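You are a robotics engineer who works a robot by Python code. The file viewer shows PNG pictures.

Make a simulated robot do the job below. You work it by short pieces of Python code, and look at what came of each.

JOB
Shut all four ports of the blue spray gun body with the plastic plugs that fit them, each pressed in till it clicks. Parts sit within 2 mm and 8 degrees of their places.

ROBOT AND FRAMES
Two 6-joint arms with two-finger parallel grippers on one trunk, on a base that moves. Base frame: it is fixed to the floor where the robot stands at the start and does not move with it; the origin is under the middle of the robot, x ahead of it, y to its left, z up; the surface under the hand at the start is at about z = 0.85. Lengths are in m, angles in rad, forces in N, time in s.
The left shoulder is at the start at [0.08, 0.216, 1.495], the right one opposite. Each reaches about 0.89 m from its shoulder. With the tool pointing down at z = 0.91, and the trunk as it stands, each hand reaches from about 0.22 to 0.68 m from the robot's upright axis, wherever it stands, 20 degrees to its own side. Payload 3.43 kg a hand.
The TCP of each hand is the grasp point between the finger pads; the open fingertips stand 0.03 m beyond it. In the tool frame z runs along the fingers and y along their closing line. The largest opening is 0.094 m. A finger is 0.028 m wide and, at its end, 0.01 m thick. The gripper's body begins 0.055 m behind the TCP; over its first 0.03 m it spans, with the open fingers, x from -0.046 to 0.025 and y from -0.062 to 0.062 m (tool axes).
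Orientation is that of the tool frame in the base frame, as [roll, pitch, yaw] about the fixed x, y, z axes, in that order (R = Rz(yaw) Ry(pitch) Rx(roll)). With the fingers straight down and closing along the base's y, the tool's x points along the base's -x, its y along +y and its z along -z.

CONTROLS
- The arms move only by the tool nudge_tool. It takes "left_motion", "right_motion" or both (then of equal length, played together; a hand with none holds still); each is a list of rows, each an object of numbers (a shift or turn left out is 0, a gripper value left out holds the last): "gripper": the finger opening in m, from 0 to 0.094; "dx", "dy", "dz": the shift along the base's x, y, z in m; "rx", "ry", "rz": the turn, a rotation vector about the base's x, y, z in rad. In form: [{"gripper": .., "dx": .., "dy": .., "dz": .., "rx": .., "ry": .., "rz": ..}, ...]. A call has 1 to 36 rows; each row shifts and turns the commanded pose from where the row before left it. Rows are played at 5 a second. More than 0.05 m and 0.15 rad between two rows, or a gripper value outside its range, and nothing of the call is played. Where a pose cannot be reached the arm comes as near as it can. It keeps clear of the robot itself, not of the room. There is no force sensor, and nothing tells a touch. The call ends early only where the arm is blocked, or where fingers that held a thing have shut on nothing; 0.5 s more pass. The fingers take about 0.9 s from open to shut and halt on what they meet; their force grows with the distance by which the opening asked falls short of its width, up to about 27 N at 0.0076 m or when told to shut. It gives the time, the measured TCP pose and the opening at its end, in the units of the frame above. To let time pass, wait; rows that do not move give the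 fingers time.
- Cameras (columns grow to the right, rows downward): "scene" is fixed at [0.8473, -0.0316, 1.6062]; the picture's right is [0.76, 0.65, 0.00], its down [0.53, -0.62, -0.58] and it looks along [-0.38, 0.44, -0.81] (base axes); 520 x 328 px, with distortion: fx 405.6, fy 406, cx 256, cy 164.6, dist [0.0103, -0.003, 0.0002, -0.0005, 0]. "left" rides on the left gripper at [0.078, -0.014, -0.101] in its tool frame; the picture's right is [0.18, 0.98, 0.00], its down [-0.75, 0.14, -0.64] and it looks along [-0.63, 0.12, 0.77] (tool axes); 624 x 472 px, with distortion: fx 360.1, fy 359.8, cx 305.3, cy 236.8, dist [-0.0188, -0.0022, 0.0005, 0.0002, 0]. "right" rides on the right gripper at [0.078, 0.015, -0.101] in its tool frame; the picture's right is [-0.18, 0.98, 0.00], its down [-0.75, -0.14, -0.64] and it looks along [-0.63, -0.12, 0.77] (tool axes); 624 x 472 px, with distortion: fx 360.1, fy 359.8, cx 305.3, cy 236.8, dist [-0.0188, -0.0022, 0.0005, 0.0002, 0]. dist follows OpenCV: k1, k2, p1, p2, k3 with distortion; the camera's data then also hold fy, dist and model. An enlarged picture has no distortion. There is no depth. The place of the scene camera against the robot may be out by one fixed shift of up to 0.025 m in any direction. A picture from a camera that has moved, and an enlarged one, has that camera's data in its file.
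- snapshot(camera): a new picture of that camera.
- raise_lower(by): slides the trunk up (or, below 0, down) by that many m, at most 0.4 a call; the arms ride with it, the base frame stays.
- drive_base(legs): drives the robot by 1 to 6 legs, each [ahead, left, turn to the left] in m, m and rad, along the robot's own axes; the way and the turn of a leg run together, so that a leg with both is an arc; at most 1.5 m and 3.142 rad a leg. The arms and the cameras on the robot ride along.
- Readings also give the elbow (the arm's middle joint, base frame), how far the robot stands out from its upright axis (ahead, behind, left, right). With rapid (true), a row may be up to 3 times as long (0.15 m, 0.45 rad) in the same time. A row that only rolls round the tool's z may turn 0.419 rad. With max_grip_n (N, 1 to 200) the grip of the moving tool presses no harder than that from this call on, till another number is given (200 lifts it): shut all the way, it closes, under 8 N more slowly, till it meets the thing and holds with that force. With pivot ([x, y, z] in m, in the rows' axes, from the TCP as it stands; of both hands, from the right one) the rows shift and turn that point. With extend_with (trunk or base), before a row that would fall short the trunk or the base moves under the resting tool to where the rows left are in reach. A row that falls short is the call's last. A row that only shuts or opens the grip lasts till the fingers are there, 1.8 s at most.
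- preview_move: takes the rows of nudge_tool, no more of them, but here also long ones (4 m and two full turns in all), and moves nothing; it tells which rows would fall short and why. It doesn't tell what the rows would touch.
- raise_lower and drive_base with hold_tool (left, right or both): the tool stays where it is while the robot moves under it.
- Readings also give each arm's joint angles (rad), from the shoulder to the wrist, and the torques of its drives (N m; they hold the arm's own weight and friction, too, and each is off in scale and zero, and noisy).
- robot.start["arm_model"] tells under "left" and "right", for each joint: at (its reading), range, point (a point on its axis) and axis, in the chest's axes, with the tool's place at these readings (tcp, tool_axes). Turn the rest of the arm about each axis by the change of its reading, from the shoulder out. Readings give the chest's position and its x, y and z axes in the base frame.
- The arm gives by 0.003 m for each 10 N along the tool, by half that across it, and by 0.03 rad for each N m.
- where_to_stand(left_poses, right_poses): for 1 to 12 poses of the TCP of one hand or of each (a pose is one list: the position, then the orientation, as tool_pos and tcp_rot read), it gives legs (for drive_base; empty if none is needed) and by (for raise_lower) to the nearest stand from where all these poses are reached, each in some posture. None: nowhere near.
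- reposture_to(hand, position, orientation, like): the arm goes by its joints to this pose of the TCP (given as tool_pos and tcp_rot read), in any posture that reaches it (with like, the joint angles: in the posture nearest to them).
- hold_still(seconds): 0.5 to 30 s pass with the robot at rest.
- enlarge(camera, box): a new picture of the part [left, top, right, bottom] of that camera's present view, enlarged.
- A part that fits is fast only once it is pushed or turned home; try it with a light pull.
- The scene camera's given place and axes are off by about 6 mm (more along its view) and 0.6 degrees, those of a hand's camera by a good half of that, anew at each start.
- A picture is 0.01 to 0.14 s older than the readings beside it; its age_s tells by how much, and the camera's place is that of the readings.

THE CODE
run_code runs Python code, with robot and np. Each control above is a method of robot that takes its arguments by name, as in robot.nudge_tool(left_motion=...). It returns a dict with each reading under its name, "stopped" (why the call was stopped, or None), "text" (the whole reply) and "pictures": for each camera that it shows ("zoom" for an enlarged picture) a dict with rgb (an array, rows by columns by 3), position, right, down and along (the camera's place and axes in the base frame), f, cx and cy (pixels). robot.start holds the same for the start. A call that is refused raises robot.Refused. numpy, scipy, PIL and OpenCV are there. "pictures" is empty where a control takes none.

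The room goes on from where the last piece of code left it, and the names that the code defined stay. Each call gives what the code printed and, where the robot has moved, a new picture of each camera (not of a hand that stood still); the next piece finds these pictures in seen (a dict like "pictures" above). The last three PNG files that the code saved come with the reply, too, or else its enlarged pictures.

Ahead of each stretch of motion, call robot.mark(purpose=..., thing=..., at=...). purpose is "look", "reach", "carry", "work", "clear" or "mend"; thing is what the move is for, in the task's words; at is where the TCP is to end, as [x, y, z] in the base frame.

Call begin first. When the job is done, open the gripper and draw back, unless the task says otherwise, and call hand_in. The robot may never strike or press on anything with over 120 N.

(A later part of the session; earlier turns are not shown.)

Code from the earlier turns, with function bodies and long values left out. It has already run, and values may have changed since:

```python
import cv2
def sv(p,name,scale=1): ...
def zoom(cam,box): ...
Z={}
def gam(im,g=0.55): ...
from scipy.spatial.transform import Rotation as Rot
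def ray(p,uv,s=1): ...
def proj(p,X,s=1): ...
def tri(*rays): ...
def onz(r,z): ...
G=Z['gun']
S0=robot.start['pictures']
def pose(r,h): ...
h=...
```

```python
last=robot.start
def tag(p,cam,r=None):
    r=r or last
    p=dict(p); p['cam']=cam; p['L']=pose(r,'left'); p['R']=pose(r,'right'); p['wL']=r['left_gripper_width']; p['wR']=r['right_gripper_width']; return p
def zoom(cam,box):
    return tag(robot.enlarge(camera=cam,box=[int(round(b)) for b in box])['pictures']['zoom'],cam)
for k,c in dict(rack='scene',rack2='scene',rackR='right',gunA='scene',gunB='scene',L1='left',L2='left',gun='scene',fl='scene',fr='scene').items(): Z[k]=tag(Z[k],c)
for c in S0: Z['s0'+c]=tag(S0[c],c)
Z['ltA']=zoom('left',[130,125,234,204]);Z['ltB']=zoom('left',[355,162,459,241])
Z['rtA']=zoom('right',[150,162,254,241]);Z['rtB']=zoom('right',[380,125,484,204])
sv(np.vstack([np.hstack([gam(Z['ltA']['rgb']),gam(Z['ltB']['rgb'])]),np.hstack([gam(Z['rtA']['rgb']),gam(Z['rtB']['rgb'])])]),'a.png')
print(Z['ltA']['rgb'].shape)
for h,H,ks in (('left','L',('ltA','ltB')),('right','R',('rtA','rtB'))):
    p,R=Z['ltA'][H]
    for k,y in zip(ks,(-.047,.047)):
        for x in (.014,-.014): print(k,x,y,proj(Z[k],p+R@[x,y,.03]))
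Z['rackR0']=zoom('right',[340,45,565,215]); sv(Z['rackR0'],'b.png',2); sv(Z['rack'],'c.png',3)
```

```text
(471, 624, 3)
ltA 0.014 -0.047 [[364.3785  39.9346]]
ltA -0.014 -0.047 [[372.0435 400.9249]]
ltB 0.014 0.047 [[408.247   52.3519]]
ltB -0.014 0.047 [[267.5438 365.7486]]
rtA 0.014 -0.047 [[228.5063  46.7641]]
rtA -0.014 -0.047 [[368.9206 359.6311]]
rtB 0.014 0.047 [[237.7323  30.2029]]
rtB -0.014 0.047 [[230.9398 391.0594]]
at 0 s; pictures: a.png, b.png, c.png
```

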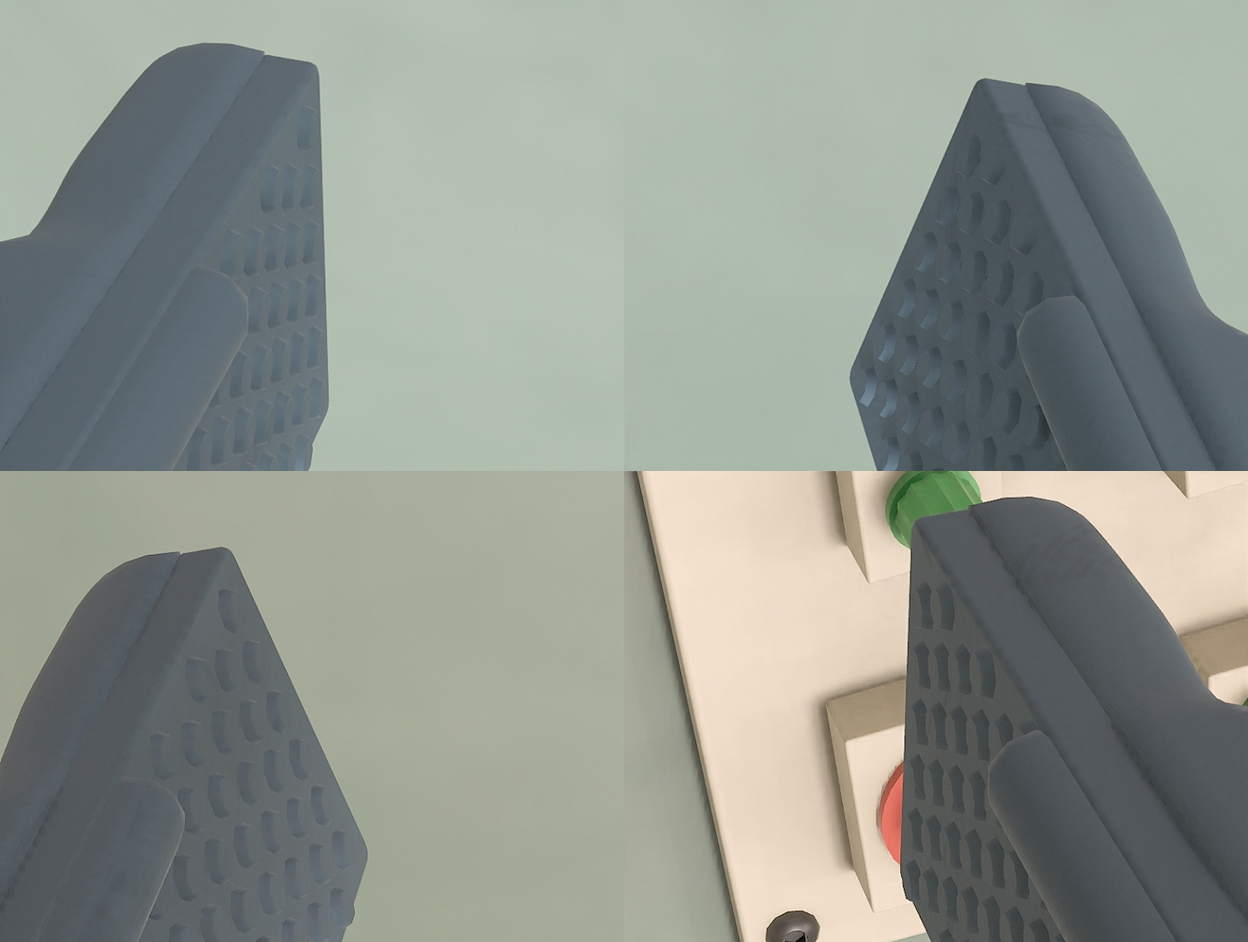

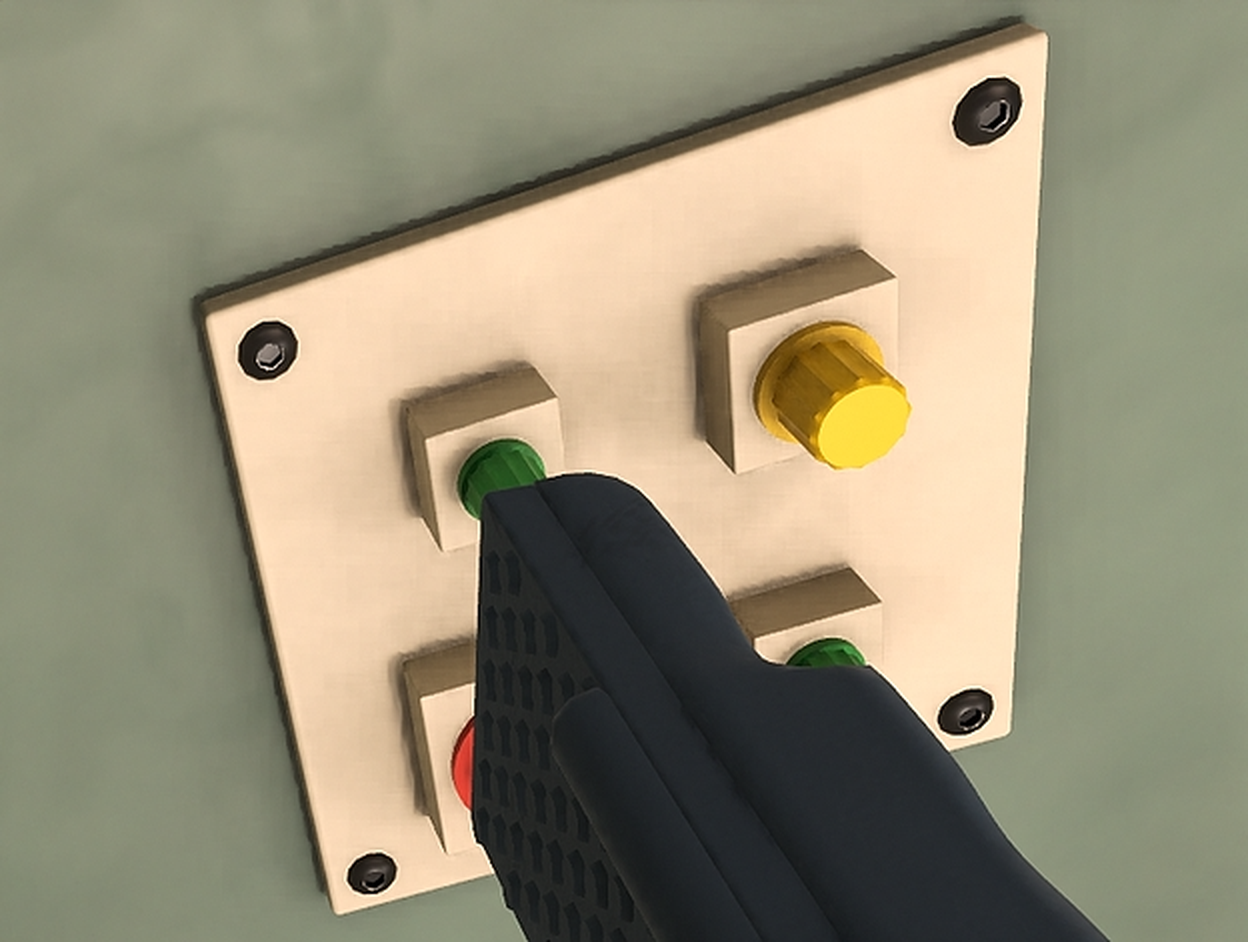

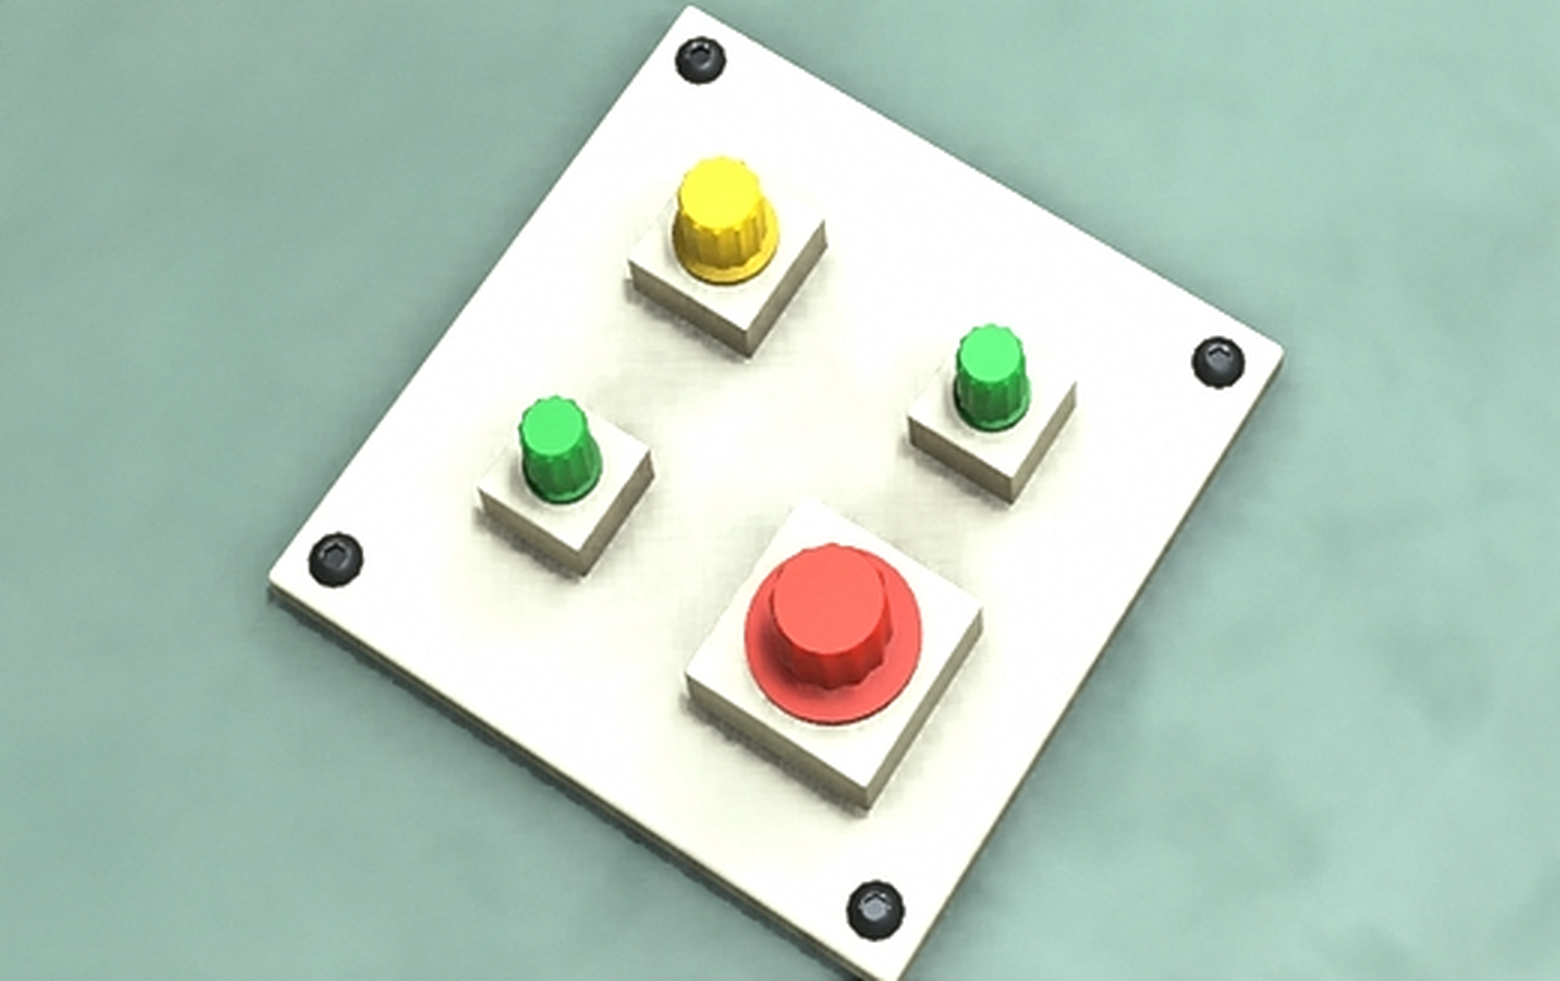

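```python
open('ba.py','w').write('''
import numpy as np, cv2
import scipy.sparse as sp, scipy.sparse.linalg as spl
def rv(r): return cv2.Rodrigues(np.asarray(r,float))[0]
class BA:
    def __init__(s): s.v={}; s.m={}; s.sg={}; s.F={}
    def var(s,n,m,sg,force=False):
        if n in s.v and not force: return n
        m=np.atleast_1d(np.array(m,float)); s.v[n]=m.copy(); s.m[n]=m; s.sg[n]=np.ones(len(m))*sg; return n
    def add(s,key,names,fn): s.F[key]=(list(dict.fromkeys(names)),fn)
    def solve(s,it=6,hub=2.0):
        ix={};k=0
        for n in s.v: ix[n]=np.arange(k,k+len(s.v[n]));k+=len(s.v[n])
        for _ in range(it):
            H=np.zeros((k,k));g=np.zeros(k)
            for n in s.v:
                w=1/s.sg[n]**2;H[ix[n],ix[n]]+=w;g[ix[n]]+=w*(s.v[n]-s.m[n])
            for key,(ns,fn) in s.F.items():
                r=fn(s.v);J=[]
                for n in ns:
                    for i in range(len(s.v[n])):
                        s.v[n][i]+=1e-6;J.append((fn(s.v)-r)/1e-6);s.v[n][i]-=1e-6
                J=np.array(J).T;I=np.concatenate([ix[n] for n in ns])
                w=np.minimum(1,hub/np.maximum(abs(r),1e-9))
                H[np.ix_(I,I)]+=J.T@(J*w[:,None]);g[I]+=J.T@(r*w)
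            d=np.linalg.solve(H,-g)
            for n in s.v: s.v[n]+=d[ix[n]]
            if abs(d).max()<2e-5: break
        s.C=np.linalg.inv(H);s.ix=ix
    def sd(s,n): return np.sqrt(np.diag(s.C)[s.ix[n]])
''')
exec(open('ba.py').read())
B=BA()
B.var('scene',np.zeros(6),np.r_[[.015]*3,[.008]*3])
for c in ('left','right'): B.var(c,np.zeros(6),np.r_[[.0025]*3,[.005]*3])
B.var('tip',[.0135,.0005,.03],[.0007,.0007,.0007])
def sid(p,H): return B.var(H+':%.4f,%.4f,%.4f'%tuple(p[H][0]),np.zeros(6),np.r_[[.0004]*3,[.001]*3])
def toolT(p,H,v):
    e=v[sid(p,H)]; return p[H][0]+e[:3], rv(e[3:])@p[H][1]
def camdeps(p):
    c=p['cam']; return [c] if c=='scene' else [c,sid(p,c[0].upper())]
def camT(p,v):
    c=p['cam']; e=v[c]; Rc=np.c_[p['right'],p['down'],p['along']]
    o=p['position']+Rc@e[:3]; Rc=Rc@rv(e[3:])
    if c!='scene':
        H=c[0].upper(); n=v[sid(p,H)]; D=rv(n[3:]); o=p[H][0]+n[:3]+D@(o-p[H][0]); Rc=D@Rc
    return o,Rc
def cal(p):
    o,Rc=camT(p,B.v); q=dict(p); q.update(position=o,right=Rc[:,0],down=Rc[:,1],along=Rc[:,2]); return q
def nrm(p,uv,s=1):
    o,d=ray(p,uv,s); d=np.linalg.solve(np.c_[p['right'],p['down'],p['along']],d); return d[:2]/d[2]
def obsf(key,p,uv,s,deps,Xf,sig=1.):
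    n=nrm(p,uv,s); w=p['f']/sig
    def fn(v):
        o,Rc=camT(p,v); x=(Xf(v)-o)@Rc; return (x[:2]/x[2]-n)*w
    B.add(key,camdeps(p)+deps,fn)
def obs(k,name,uv,s=1,sig=1.,z=.88):
    B.var(name,onz(ray(cal(Z[k]),uv,s),z),.1)
    obsf((k,name),Z[k],uv,s,[name],lambda v:v[name],sig)
def obstip(k,H,sx,sy,uv,s=1,sig=2.):
    p=Z[k]; w=p['w'+H]
    def Xf(v):
        t,R=toolT(p,H,v); a=v['tip']; return t+R@[sx*a[0],sy*(w/2+a[1]),a[2]]
    obsf((k,'tip',H,sx,sy),p,uv,s,['tip',sid(p,H)],Xf,sig)
obstip('fl','L',-1,1,(702,308),2,1);obstip('fl','L',1,1,(597,247),2,1);obstip('fl','L',-1,-1,(388,574),2,1)
obstip('fr','R',-1,-1,(421,560),2,1);obstip('fr','R',-1,1,(782,237),2,1)
obstip('ltA','L',1,-1,(318,63),1,3);obstip('ltA','L',-1,-1,(329,412),1,3);obstip('ltB','L',1,1,(979-624,77),1,3);obstip('ltB','L',-1,1,(848-624,378),1,3)
obstip('rtA','R',1,-1,(229,545-471),1,3);obstip('rtA','R',-1,-1,(368,853-471),1,3);obstip('rtB','R',1,1,(912-624,519-471),1,3);obstip('rtB','R',-1,1,(900-624,872-471),1,5)
for n,a,k,b in [('dimple',(1030,326),'L1',(514,824)),('spur',(580,503),'L2',(537,340)),('fin',(1010,143),'L1',(958,622)),('lab1',(735,543),'L2',(580,678)),('lab2',(785,587),'L2',(565,783))]:
    obs('gun',n,a,3,1.2); obs(k,n,b,2,3)
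for n,a,b in [('Ytop',(533,81),(923,388)),('yb1',(424,163),(695,226)),('yb2',(567,246),(706,468)),('gb1',(243,437),(181,408)),('gb2',(365,512),(208,601))]:
    obs('rack2',n,a,2.5,.7); obs('rackR',n,b,2,1)
for n,a,b in [('sc1',(700,52),(993,116)),('sc2',(1219,354),(970,716)),('sc3',(875,904),(373,879)),('sc4',(334,552),(269,356)),('rb1',(686,675),(422,699)),('g2b1',(908,417),(754,639))]:
    obs('rack',n,a,3,.7); obs('rackR0',n,b,2,1)
def samez(a,b,sg=.0001): B.add(('z',a,b),[a,b],lambda v:np.array([(v[a][2]-v[b][2])/sg]))
for a in ('sc2','sc3','sc4'): samez('sc1',a)
samez('yb1','yb2');samez('gb1','gb2');samez('gb1','g2b1')
def report(names=None,th=2):
    for n in names or [n for n in B.v if ':' not in n]: print(n,B.v[n],'sd mm',np.round(B.sd(n)*1000,1))
    for k,(ns,fn) in B.F.items():
        r=fn(B.v)
        if abs(r).max()>th: print(' big',k,np.round(r,1) if len(r)<4 else round(abs(r).max(),1))
B.solve(); report()
def ortho(p,x0,x1,y0,y1,z,res=.0002,grid=.01):
    # picture: right = -y, up = +x
    ys=np.arange(y1,y0,-res); xs=np.arange(x1,x0,-res); Y,X=np.meshgrid(ys,xs)
    uv=proj(cal(p),np.c_[X.ravel(),Y.ravel(),np.full(X.size,z)]).astype(np.float32).reshape(*X.shape,2)
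    im=cv2.remap(gam(p['rgb'],.7),uv[...,0],uv[...,1],cv2.INTER_CUBIC).copy()
    for x in np.arange(np.ceil(x0/grid)*grid,x1,grid):
        r=int(round((x1-x)/res)); im[r:r+1,::3]=255; cv2.putText(im,'%.2f'%x,(0,r),0,.4,(255,0,0))
    for y in np.arange(np.ceil(y0/grid)*grid,y1,grid):
        c=int(round((y1-y)/res)); im[::3,c:c+1]=255; cv2.putText(im,'%.2f'%y,(c,12),0,.4,(255,0,0))
    return im
sv(ortho(Z['gun'],.52,.69,.32,.54,B.v['lab1'][2]-.011),'a.png')
```

```text
scene [-0.0013  0.0074  0.0228 -0.0032 -0.0063  0.0032] sd mm [2.7 2.6 1.9 3.2 3.4 2.5]
left [ 0.003  -0.0003 -0.0028  0.0025  0.0025 -0.0019] sd mm [0.7 0.7 0.8 4.  4.  2.2]
right [-0.002  -0.0019  0.0026 -0.001   0.0027  0.0029] sd mm [0.4 0.7 0.8 3.9 2.3 1.9]
tip [0.0137 0.0006 0.0298] sd mm [0.1 0.2 0.7]
dimple [0.604  0.4738 0.8873] sd mm [0.8 0.9 1.3]
spur [0.5643 0.3976 0.8795] sd mm [0.8 0.7 1.2]
fin [0.5748 0.5113 0.8809] sd mm [0.8 0.9 1.3]
lab1 [0.5923 0.4027 0.887 ] sd mm [0.8 0.8 1.2]
lab2 [0.6044 0.4014 0.887 ] sd mm [0.8 0.8 1.3]
Ytop [0.6    0.1718 0.8897] sd mm [0.6 0.7 1.6]
yb1 [0.5897 0.1576 0.8698] sd mm [0.7 0.7 1.8]
yb2 [0.6146 0.1615 0.8698] sd mm [0.7 0.7 1.8]
gb1 [0.5987 0.1103 0.8699] sd mm [0.7 0.6 1.7]
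gb2 [0.6197 0.1135 0.8699] sd mm [0.7 0.6 1.7]
sc1 [0.5676 0.1984 0.8593] sd mm [0.7 0.8 1.9]
sc2 [0.6783 0.2152 0.8593] sd mm [0.8 0.9 1.9]
sc3 [0.695  0.104  0.8593] sd mm [0.9 0.7 1.9]
sc4 [0.5842 0.0872 0.8593] sd mm [0.7 0.6 1.9]
rb1 [0.6482 0.1099 0.8702] sd mm [0.8 0.6 1.8]
g2b1 [0.6469 0.1679 0.8699] sd mm [0.8 0.8 1.7]
at 0 s; pictures: a.png
```

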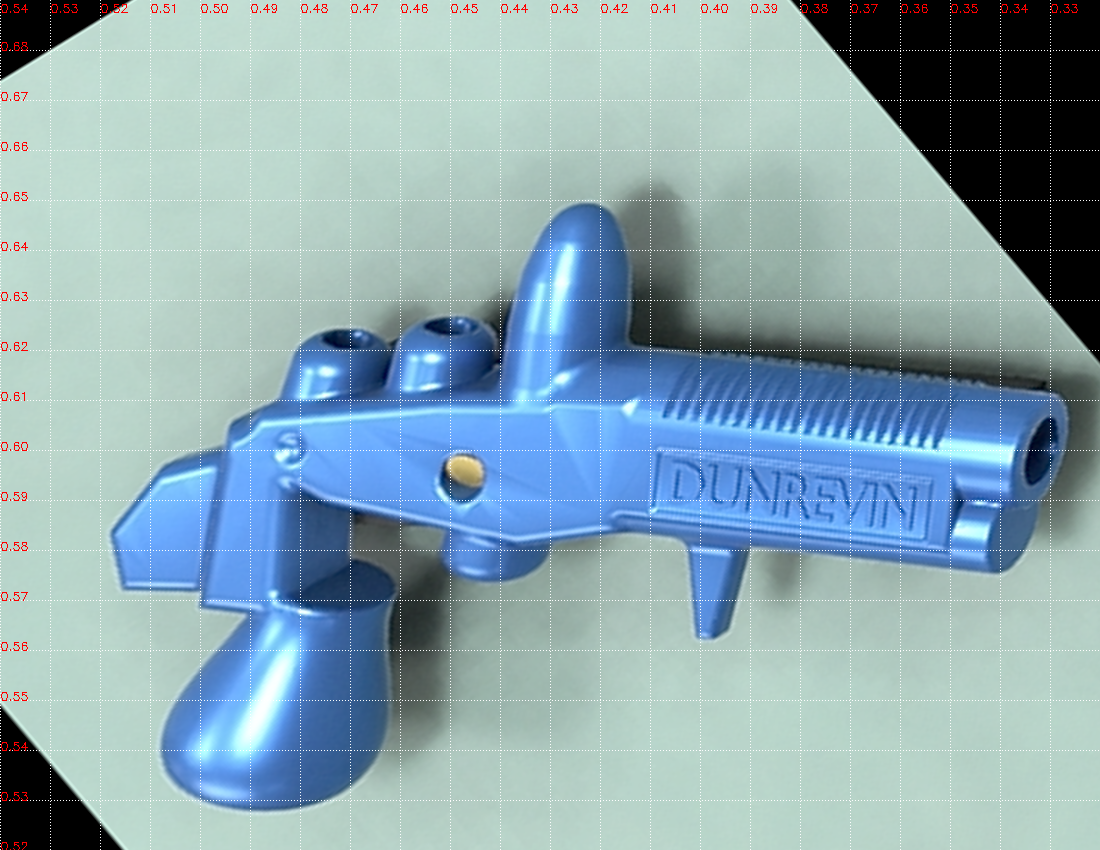

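```python
def basis(n):
    n=n/np.linalg.norm(n); a=np.cross(n,[0,0,1.]) if abs(n[2])<.9 else np.cross(n,[1.,0,0]); a/=np.linalg.norm(a); return a,np.cross(n,a)
def circ(c,n,r,N=72):
    a,b=basis(np.array(n,float)); t=np.linspace(0,2*np.pi,N,endpoint=False); return c+r*(np.outer(np.cos(t),a)+np.outer(np.sin(t),b))
def obscirc(key,p,uvs,s,deps,Cf,sig=1.):
    n=np.array([np.r_[nrm(p,uv,s),1] for uv in uvs]); w=p['f']/sig
    def fn(v):
        o,Rc=camT(p,v); c,ax,r=Cf(v); a,b=basis(ax)
        Hi=np.linalg.inv(Rc.T@np.c_[a*r,b*r,c-o]); q=n@Hi.T; xy=q[:,:2]/q[:,2:]; rho=np.linalg.norm(xy,axis=1)
        u=xy/rho[:,None]; g=(u@Hi[:2,:2]-rho[:,None]*Hi[2,:2])/q[:,2:]
        return (rho-1)/np.linalg.norm(g,axis=1)*w
    B.add(key,camdeps(p)+deps,fn)
def azel(a,e): return np.array([np.cos(a)*np.cos(e),np.sin(a)*np.cos(e),np.sin(e)])
def port(n): return lambda v:(v[n][:3],azel(*v[n][3:5]),v[n][5])
sg=[.02,.02,.02,.3,.05,.005]
B.var('nose',[.53,.488,.876,np.pi-.2,0,.011],sg);B.var('inlet',[.6,.332,.876,-np.pi/2-.1,0,.006],sg)
B.var('backA',[.622,.470,.876,0,0,.004],sg);B.var('backB',[.625,.450,.876,0,0,.004],sg)
def draw(p,curves,s=1,g=.7,pts=None):
    im=cv2.resize(gam(p['rgb'],g),None,fx=s,fy=s,interpolation=cv2.INTER_CUBIC); q=cal(p)
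    for X in curves:
        for u in proj(q,X,s): cv2.circle(im,(int(round(u[0])),int(round(u[1]))),1,(255,0,255),-1)
    if pts is not None:
        for u in pts: cv2.circle(im,(int(round((u[0]+.5)*s-.5)),int(round((u[1]+.5)*s-.5))),1,(255,255,0),-1)
    return im
obscirc(('L1','nose'),Z['L1'],[(665,185),(675,157),(705,140),(750,145),(800,168),(850,207),(885,250),(902,295),(893,329),(860,348),(820,348),(770,329),(720,290),(682,238)],2,['nose'],port('nose'),1.5)
Z['gA']=zoom('scene',[290,125,377,179]);Z['gB']=zoom('scene',[250,160,337,214])
B.solve(); report(['nose'])
def crop(p,X,h=40,s=8,g=.7,curves=[]):
    u=proj(cal(p),X)[0].round().astype(int); x0,y0=max(0,u[0]-h),max(0,u[1]-h)
    im=draw(p,curves,s,g)[y0*s:(y0+2*h)*s,x0*s:(x0+2*h)*s]; out=np.zeros((2*h*s,2*h*s,3),np.uint8); out[:im.shape[0],:im.shape[1]]=im
    print('crop origin (scaled px)',x0*s,y0*s); return out
sv(np.hstack([crop(Z['gA'],[.622,.46,.876],50),crop(Z['gB'],[.6,.332,.876],50)]),'a.png')
# table edge
for uv in [(0,8),(600,28),(1247,48)]: print('edge',onz(ray(cal(Z['s0left']),uv,2),.82),onz(ray(cal(Z['s0left']),(uv[0],uv[1]+13),2),.85))
for uv in [(982,66),(195,978),(1500,242),(1253,785),(1382,487)]: print('edge s',onz(ray(cal(Z['s0scene']),uv,3),.85))
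for uv in [(0,145),(310,0),(0,255),(230,497)]: print('edge r',onz(ray(cal(Z['s0right']),uv,2),.85))
print(robot.where_to_stand(left_poses=[[.597,.375,.895,np.pi,0,-np.pi/2-.1],[.597,.375,1.0,np.pi,0,-np.pi/2-.1]],right_poses=[[.657,.18,.905,np.pi,0,np.pi],[.665,.13,.905,np.pi,0,np.pi],[.6,.17,.98,np.pi,0,np.pi]])['text'])
Z['lt']=zoom('left',[380,0,624,100]);sv(gam(Z['lt']['rgb']),'b.png')
```

```text
nose [ 0.5336  0.4867  0.8796  2.7739 -0.0015  0.012 ] sd mm [12.4  2.7 15.2 15.3 14.6  0.8]
crop origin (scaled px) 1424 1288
crop origin (scaled px) 1184 1200
edge [0.4203 0.2518 0.82  ] [0.4167 0.2715 0.85  ]
edge [0.3905 0.4527 0.82  ] [0.3898 0.4529 0.85  ]
edge [0.3519 0.6754 0.82  ] [0.355 0.654 0.85 ]
edge s [0.3235 0.8897 0.85  ]
edge s [ 0.4694 -0.1091  0.85  ]
edge s [0.8046 0.9715 0.85  ]
edge s [0.8772 0.3915 0.85  ]
edge s [0.8394 0.662  0.85  ]
edge r [ 0.4908 -0.248   0.85  ]
edge r [ 0.4674 -0.0887  0.85  ]
edge r [ 0.5357 -0.2842  0.85  ]
edge r [ 0.7027 -0.2545  0.85  ]
legs: [[0.225, 0.225, 0.0]]
by: 0.0
at 0 s; pictures: scene, a.png, b.png
```

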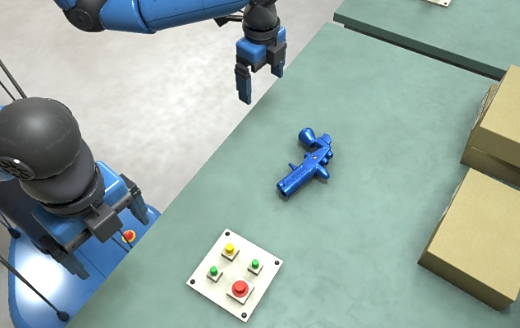

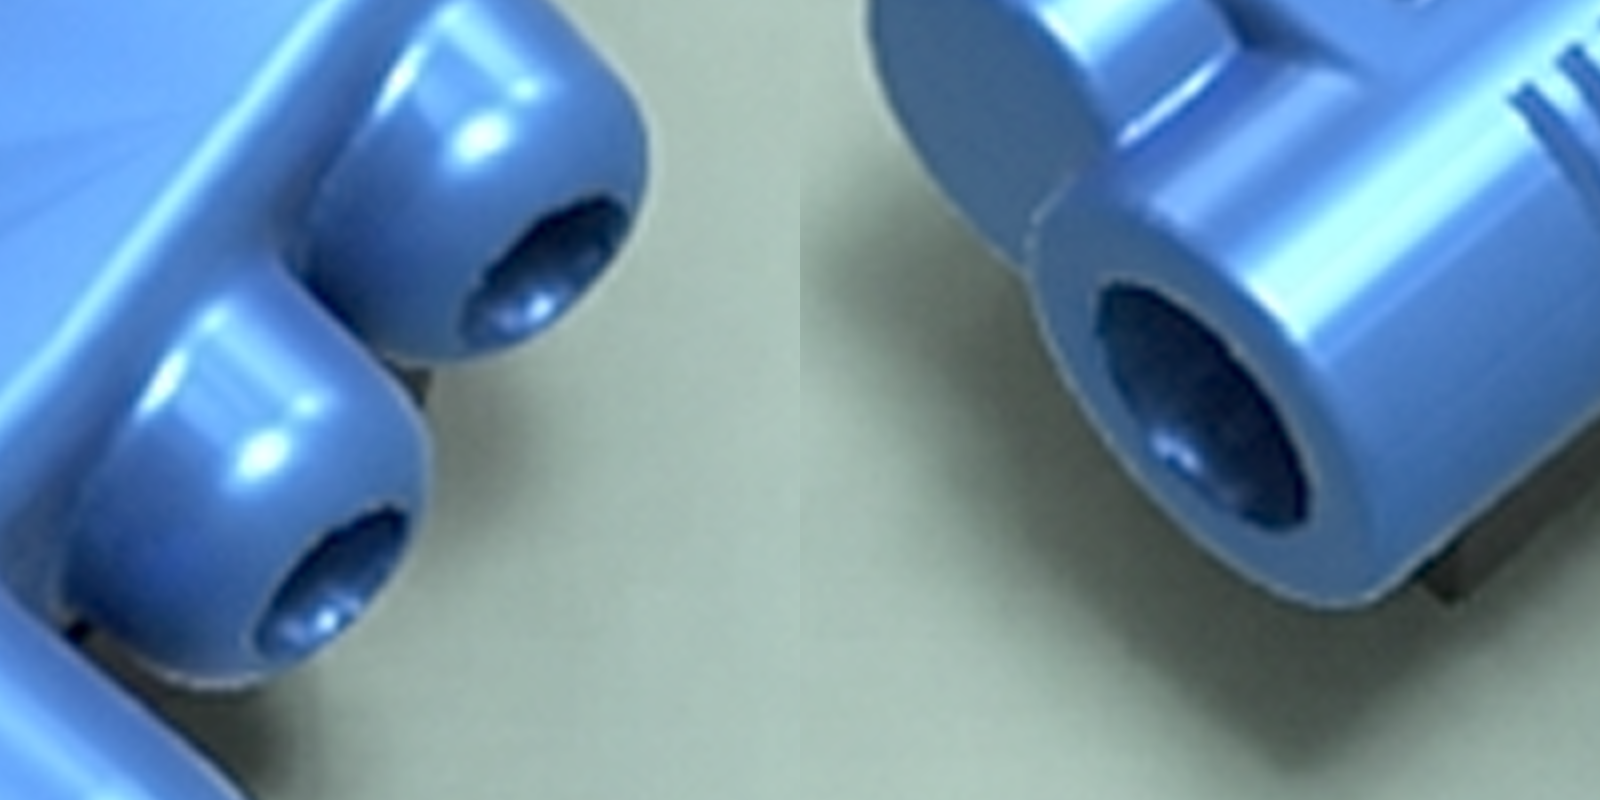

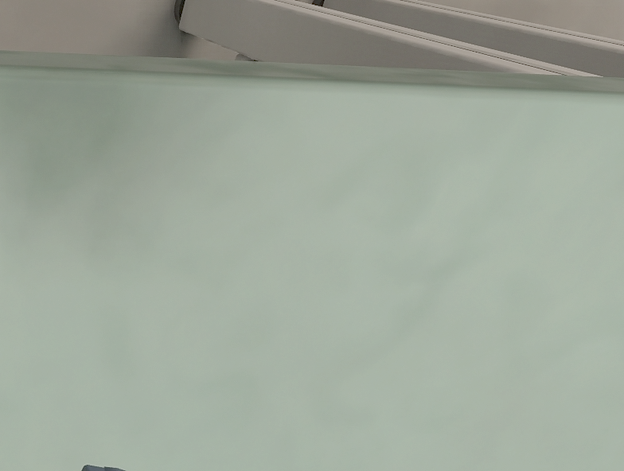

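```python
def off(pts,o): return [(a+o[0],b+o[1]) for a,b in pts]
obscirc(('gA','backA'),Z['gA'],off([(462,325),(475,287),(510,245),(555,208),(595,195),(622,203),(630,228),(615,265),(580,308),(535,340),(490,348)],(1424,1288)),8,['backA'],port('backA'),.7)
obscirc(('gA','backB'),Z['gA'],off([(254,642),(265,603),(300,558),(345,520),(385,507),(408,515),(412,540),(398,578),(365,620),(320,655),(280,664)],(1424,1288)),8,['backB'],port('backB'),.7)
obscirc(('gB','inlet'),Z['gB'],off([(1093,325),(1100,292),(1127,281),(1170,300),(1225,348),(1275,412),(1303,470),(1308,510),(1280,531),(1235,517),(1180,476),(1130,415),(1102,365)],(1184-800,1200)),8,['inlet'],port('inlet'),.7)
for n in ('backA','backB','inlet'): samez('nose',n,.0005)
B.add('mid',['nose','lab1'],lambda v:np.array([(v['lab1'][2]-.011-v['nose'][2])/.001]))
B.solve(); report(['nose','inlet','backA','backB'])
AM=robot.start['arm_model']
def fk(h,q):
    m=AM[h]; R=np.eye(3); t=np.zeros(3); pts=[]; axs=[]
    for i in range(7):
        p=R@m['point'][i]+t; a=R@m['axis'][i]; pts.append(p); axs.append(a)
        if i==2: continue
        D=rv(a/np.linalg.norm(a)*(q[i]-m['at'][i])); R=D@R; t=D@(t-p)+p
    return R@m['tcp']+t,R@np.array(m['tool_axes']).T,np.array(pts),np.array(axs)
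def rlog(R): return Rot.from_matrix(R).as_rotvec()
def ik(h,p,R,q,chest,yaw=0):
    C=rv([0,0,yaw]); p=C.T@(np.array(p)-chest); R=C.T@R; q=np.array(q,float)
    for _ in range(60):
        t,Q,pts,axs=fk(h,q); e=np.r_[p-t,.3*rlog(R@Q.T)]
        if np.linalg.norm(e)<1e-5: break
        J=np.c_[np.cross(axs,t-pts),.3*axs].T; d=J.T@np.linalg.solve(J@J.T+1e-5*np.eye(6),e); q+=d*min(1,.3/abs(d).max())
    rg=np.array(AM[h]['range']); mg=np.delete(np.minimum(q-rg[:,0],rg[:,1]-q),2).min()
    return q,np.linalg.norm(e),mg
def follow(h,poses,q,chest,yaw=0,n=8,pr=True):
    t,Q,_,_=fk(h,q); C=rv([0,0,yaw]); t=C@t+chest; Q=C@Q; worst=9
    for nm,p,R in poses:
        w=rlog(R@Q.T); mm=9; ee=0
        for s in np.linspace(0,1,n+1)[1:]:
            q,e,mg=ik(h,t+(np.array(p)-t)*s,rv(w*s)@Q,q,chest,yaw); mm=min(mm,mg); ee=max(ee,e)
        if pr: print(' ',h,nm,np.round(p,3),np.round(q,2),'err %.4f margin %.2f'%(ee,mm))
        t,Q=np.array(p),R
    return q
RD=np.diag([-1.,1,-1])
Rz=lambda a:rv([0,0,a]); Rx=lambda a:rv([a,0,0]); Ry=lambda a:rv([0,a,0])
gp=np.array([.597,.377,.895]); gR=Rz(np.pi/2-.11)@RD
def plan(chest,yaw,P,tilt,az):
    T=Rz(az)@Rx(-(np.pi/2-tilt)); up=T@[0,-1,0]; print('up',up)
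    L=[('grasp',gp,gR),('lift',gp+[0,0,.05],gR)]; Rr=[('rack',[.657,.18,.9],RD),('rack',[.665,.13,.9],RD),('rackup',[.6,.17,.97],RD)]
    for n in ('backA','inlet','nose'):
        c,ax,r=port(n)(B.v); D=T@Rz((-np.pi/2-B.v[n][3]+np.pi)%(2*np.pi)-np.pi)
        L.append((n,P,D@gR)); Rr.append((n,P+D@(c-gp)+up*.06,Rz(az)@Rx(tilt)@Rz(-az)@RD))
    follow('left',L,AM['left']['at'],chest,yaw); follow('right',Rr,AM['right']['at'],chest,yaw)
for az in (0,.4):
    plan(np.array([.07,.28,1.4955]),0,np.array([.53,.34,1.0]),.5,az)
```

```text
nose [ 0.5365  0.4873  0.876   2.7737 -0.0014  0.0122] sd mm [ 1.1  0.7  1.6 15.3 14.6  0.2]
inlet [ 0.5999  0.3316  0.876  -1.6903 -0.0034  0.0065] sd mm [ 0.8  0.9  1.6 21.1 20.7  0.1]
backA [ 0.6226  0.4701  0.876  -0.3257  0.0402  0.0047] sd mm [ 0.8  1.2  1.6 36.3 30.4  0.2]
backB [ 0.6252  0.4495  0.876  -0.2653  0.05    0.0046] sd mm [ 0.8  1.2  1.6 35.3 30.   0.2]
up [ 0.     -0.4794  0.8776]
  left grasp [0.597 0.377 0.895] [-0.26  0.32  0.    1.17  0.   -1.49  1.72] err 0.0000 margin 0.17
  left lift [0.597 0.377 0.945] [-0.26  0.3   0.    1.35  0.   -1.65  1.72] err 0.0000 margin 0.35
  left backA [0.53 0.34 1.  ] [ 0.06  0.07  0.    1.49  1.07 -1.62  0.18] err 0.0000 margin 0.38
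  left inlet [0.53 0.34 1.  ] [ 0.06  0.07  0.    1.49  1.07 -1.62  1.55] err 0.0000 margin 0.38
  left nose [0.53 0.34 1.  ] [ 0.06  0.07  0.    1.49  1.07 -1.62  3.36] err 0.0000 margin -0.36
  right rack [0.657 0.18  0.9  ] [-0.22  0.53  0.    0.85  0.   -1.38  0.22] err 0.0000 margin 0.08
  right rack [0.665 0.13  0.9  ] [-0.13  0.53  0.    0.85 -0.   -1.38  0.13] err 0.0000 margin 0.63
  right rackup [0.6  0.17 0.97] [-0.23  0.3   0.    1.43  0.   -1.73  0.23] err 0.0000 margin 0.28
  right backA [0.626 0.297 1.039] [-0.28  0.41  0.    1.4   0.48 -1.66  0.36] err 0.0000 margin 0.27
  right inlet [0.538 0.273 1.083] [-0.28  0.19  0.    1.86  0.5  -1.87  0.47] err 0.0000 margin 0.14
  right nose [0.449 0.248 1.128] [-0.28  0.02  0.    2.25  0.54 -2.05  0.59] err 0.0000 margin -0.04
up [ 0.1867 -0.4416  0.8776]
  left grasp [0.597 0.377 0.895] [-0.26  0.32  0.    1.17  0.   -1.49  1.72] err 0.0000 margin 0.17
  left lift [0.597 0.377 0.945] [-0.26  0.3   0.    1.35  0.   -1.65  1.72] err 0.0000 margin 0.35
  left backA [0.53 0.34 1.  ] [ 0.03 -0.12  0.    1.71  1.04 -1.26  0.41] err 0.0000 margin 0.42
  left inlet [0.53 0.34 1.  ] [ 0.03 -0.12  0.    1.71  1.04 -1.26  1.77] err 0.0000 margin 0.75
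  left nose [0.53 0.34 1.  ] [ 0.03 -0.12  0.    1.7   1.04 -1.26  3.59] err 0.0000 margin -0.59
  right rack [0.657 0.18  0.9  ] [-0.22  0.53  0.    0.85  0.   -1.38  0.22] err 0.0000 margin 0.08
  right rack [0.665 0.13  0.9  ] [-0.13  0.53  0.    0.85 -0.   -1.38  0.13] err 0.0000 margin 0.63
  right rackup [0.6  0.17 0.97] [-0.23  0.3   0.    1.43  0.   -1.73  0.23] err 0.0000 margin 0.28
  right backA [0.635 0.338 1.039] [-0.34  0.6   0.    1.09  0.5  -1.71  0.4 ] err 0.0000 margin 0.24
  right inlet [0.564 0.282 1.083] [-0.27  0.36  0.    1.62  0.55 -1.99  0.5 ] err 0.0000 margin 0.02
  right nose [0.491 0.224 1.128] [-0.18  0.2   0.    2.01  0.63 -2.22  0.57] err 0.0000 margin -0.22
at 0 s; pictures: none, as the robot has not moved
```

```python
def show(r):
    print('t',r['time'],'stopped',r['stopped'])
    for h in ('left','right'): print(h,np.array(r[h+'_tool_pos']),np.array(r[h+'_tcp_rot']),'w',r[h+'_gripper_width'],'\n   q',np.array(r[h+'_joint angles']),'tq',np.array(r[h+'_joint torques']))
robot.mark(purpose='reach',thing='blue spray gun body',at=[.482,.75,1.0])
last=robot.drive_base(legs=[[.05,.29,0]])
print(last['text'])
```

```text
time: 2.4
left_tool_pos: [0.4797, 0.7503, 1.0007]
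left_tcp_rot: [3.14, -0.001, -3.138]
left_gripper_width: 0.0941
left_joint angles: [0.607, 0.216, 0.0, 1.644, 0.0, -1.862, -0.607]
left_joint torques: [0.05, 12.41, -0.03, 7.01, -0.12, 0.15, 0.03]
left_elbow: [0.2231, 0.5739, 1.15]
right_tool_pos: [0.5796, 0.3107, 1.0834]
right_tcp_rot: [3.141, 0.0, -3.14]
right_gripper_width: 0.0943
right_joint angles: [-0.482, 0.494, 0.0, 1.499, 0.0, -1.993, 0.482]
right_joint torques: [-0.67, 15.21, -0.4, 7.71, 0.09, -0.02, -0.01]
right_elbow: [0.311, 0.1709, 1.1946]
trunk travel left (down, up): [-0.827, 0.013]
robot x, y, heading: [0.0497, 0.289, -0.001]
stands out: [0.584, 0.37, 0.521, 0.367]
chest position: [0.0492, 0.2888, 1.4948]
chest axes: [[1.0, 0.0013, 0.0], [-0.0013, 1.0, 0.0022], [0.0, -0.0022, 1.0]]
at 2 s; pictures: scene, right, left
```

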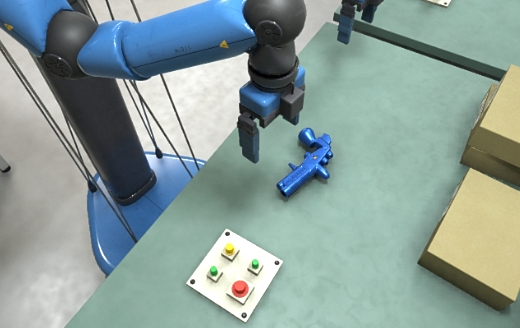

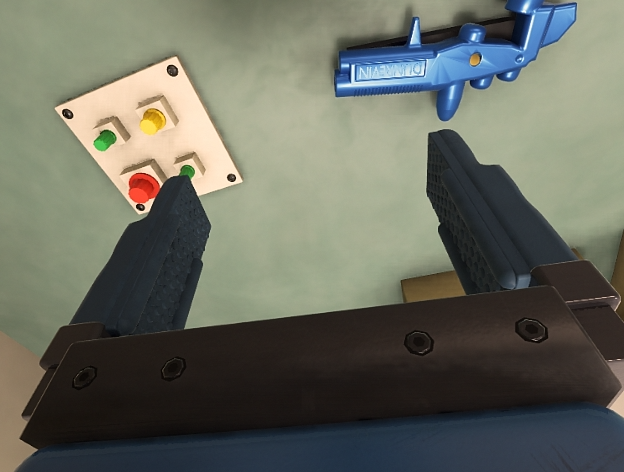

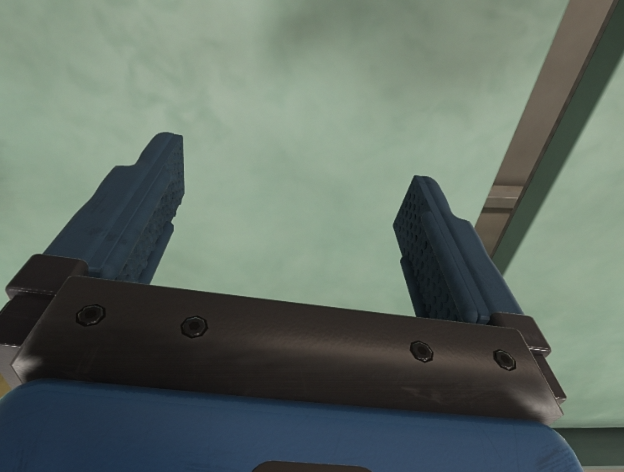

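```python
r=robot.snapshot(camera='right'); print(r.keys()); print(r['text']); print(r['pictures']['right']['position'],last['pictures'].get('right',{}).get('position'),seen['right']['position'])
r=robot.enlarge(camera='right',box=[325,0,585,135]);print(r.keys())
```

```text
dict_keys(['stopped', 'text', 'taken', 'pictures'])
taken
[0.5026 0.326  1.1864] None [0.5026 0.326  1.1864]
dict_keys(['stopped', 'text', '2.34 times; it has an f, cx and cy of its own', 'pictures'])
at 2 s; pictures: 039_zoom.png
```

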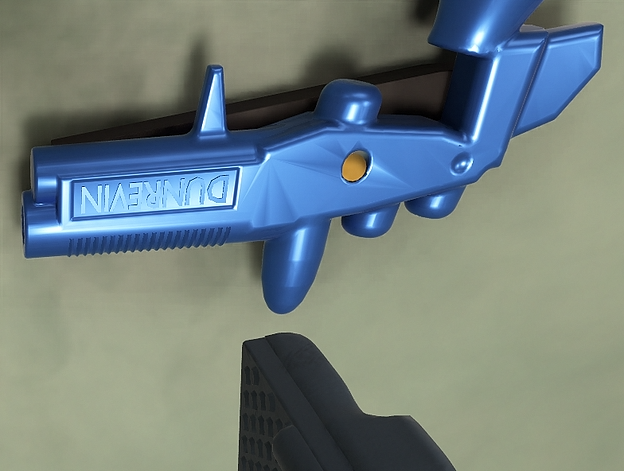

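```python
MNT={}
for h in ('left','right'):
    p,R=pose(robot.start,h); c=S0[h]; MNT[h]=(R.T@(c['position']-p),R.T@Rot.from_matrix(np.c_[c['right'],c['down'],c['along']]).as_matrix())
ST={}
def state():
    for h in ('left','right'):
        c=robot.snapshot(camera=h)['pictures'][h]; R=Rot.from_matrix(np.c_[c['right'],c['down'],c['along']]).as_matrix()@MNT[h][1].T
        ST[h[0].upper()]=(c['position']-R@MNT[h][0],R); ST[h]=c
    ST['scene']=robot.snapshot(camera='scene')['pictures']['scene']
    for c in ('left','right','scene'): ST[c]=tag(ST[c],c)
def tag(p,cam):
    p=dict(p); p.update(cam=cam,L=ST['L'],R=ST['R'],wL=last['left_gripper_width'],wR=last['right_gripper_width']); return p
def zat(cam,X,k=6):
    p=ST[cam]; u=proj(cal(p),X)[0]; H,W=p['rgb'].shape[:2]; w,h=W/k,H/k
    x0=np.clip(u[0]-w/2,0,W-w); y0=np.clip(u[1]-h/2,0,H-h); return zoom(cam,[x0,y0,x0+w,y0+h])
state(); print(ST['L'][0],ST['R'][0])
Z['r1g']=zat('right',[.595,.465,.88],4); Z['r1h']=zat('right',[.595,.37,.88],5); Z['r1r']=zat('right',[.63,.15,.87],2.8); Z['r1r2']=zat('right',[.63,.15,.885],4.3)
Z['s1r']=zat('scene',ST['R'][0]-[0,0,.02],4); Z['s1l']=zat('scene',ST['L'][0]-[0,0,.03],6)
sv(np.vstack([gam(Z['r1g']['rgb'],.8)[:400],gam(Z['r1h']['rgb'],.8)[:400]]),'a.png',2); sv(Z['r1r'],'b.png',2); sv(np.vstack([gam(Z['s1r']['rgb'],.7),gam(Z['s1l']['rgb'],.7)]),'c.png',2)
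```

```text
[0.482  0.7519 1.0004] [0.5806 0.3121 1.0846]
at 2 s; pictures: a.png, b.png, c.png
```

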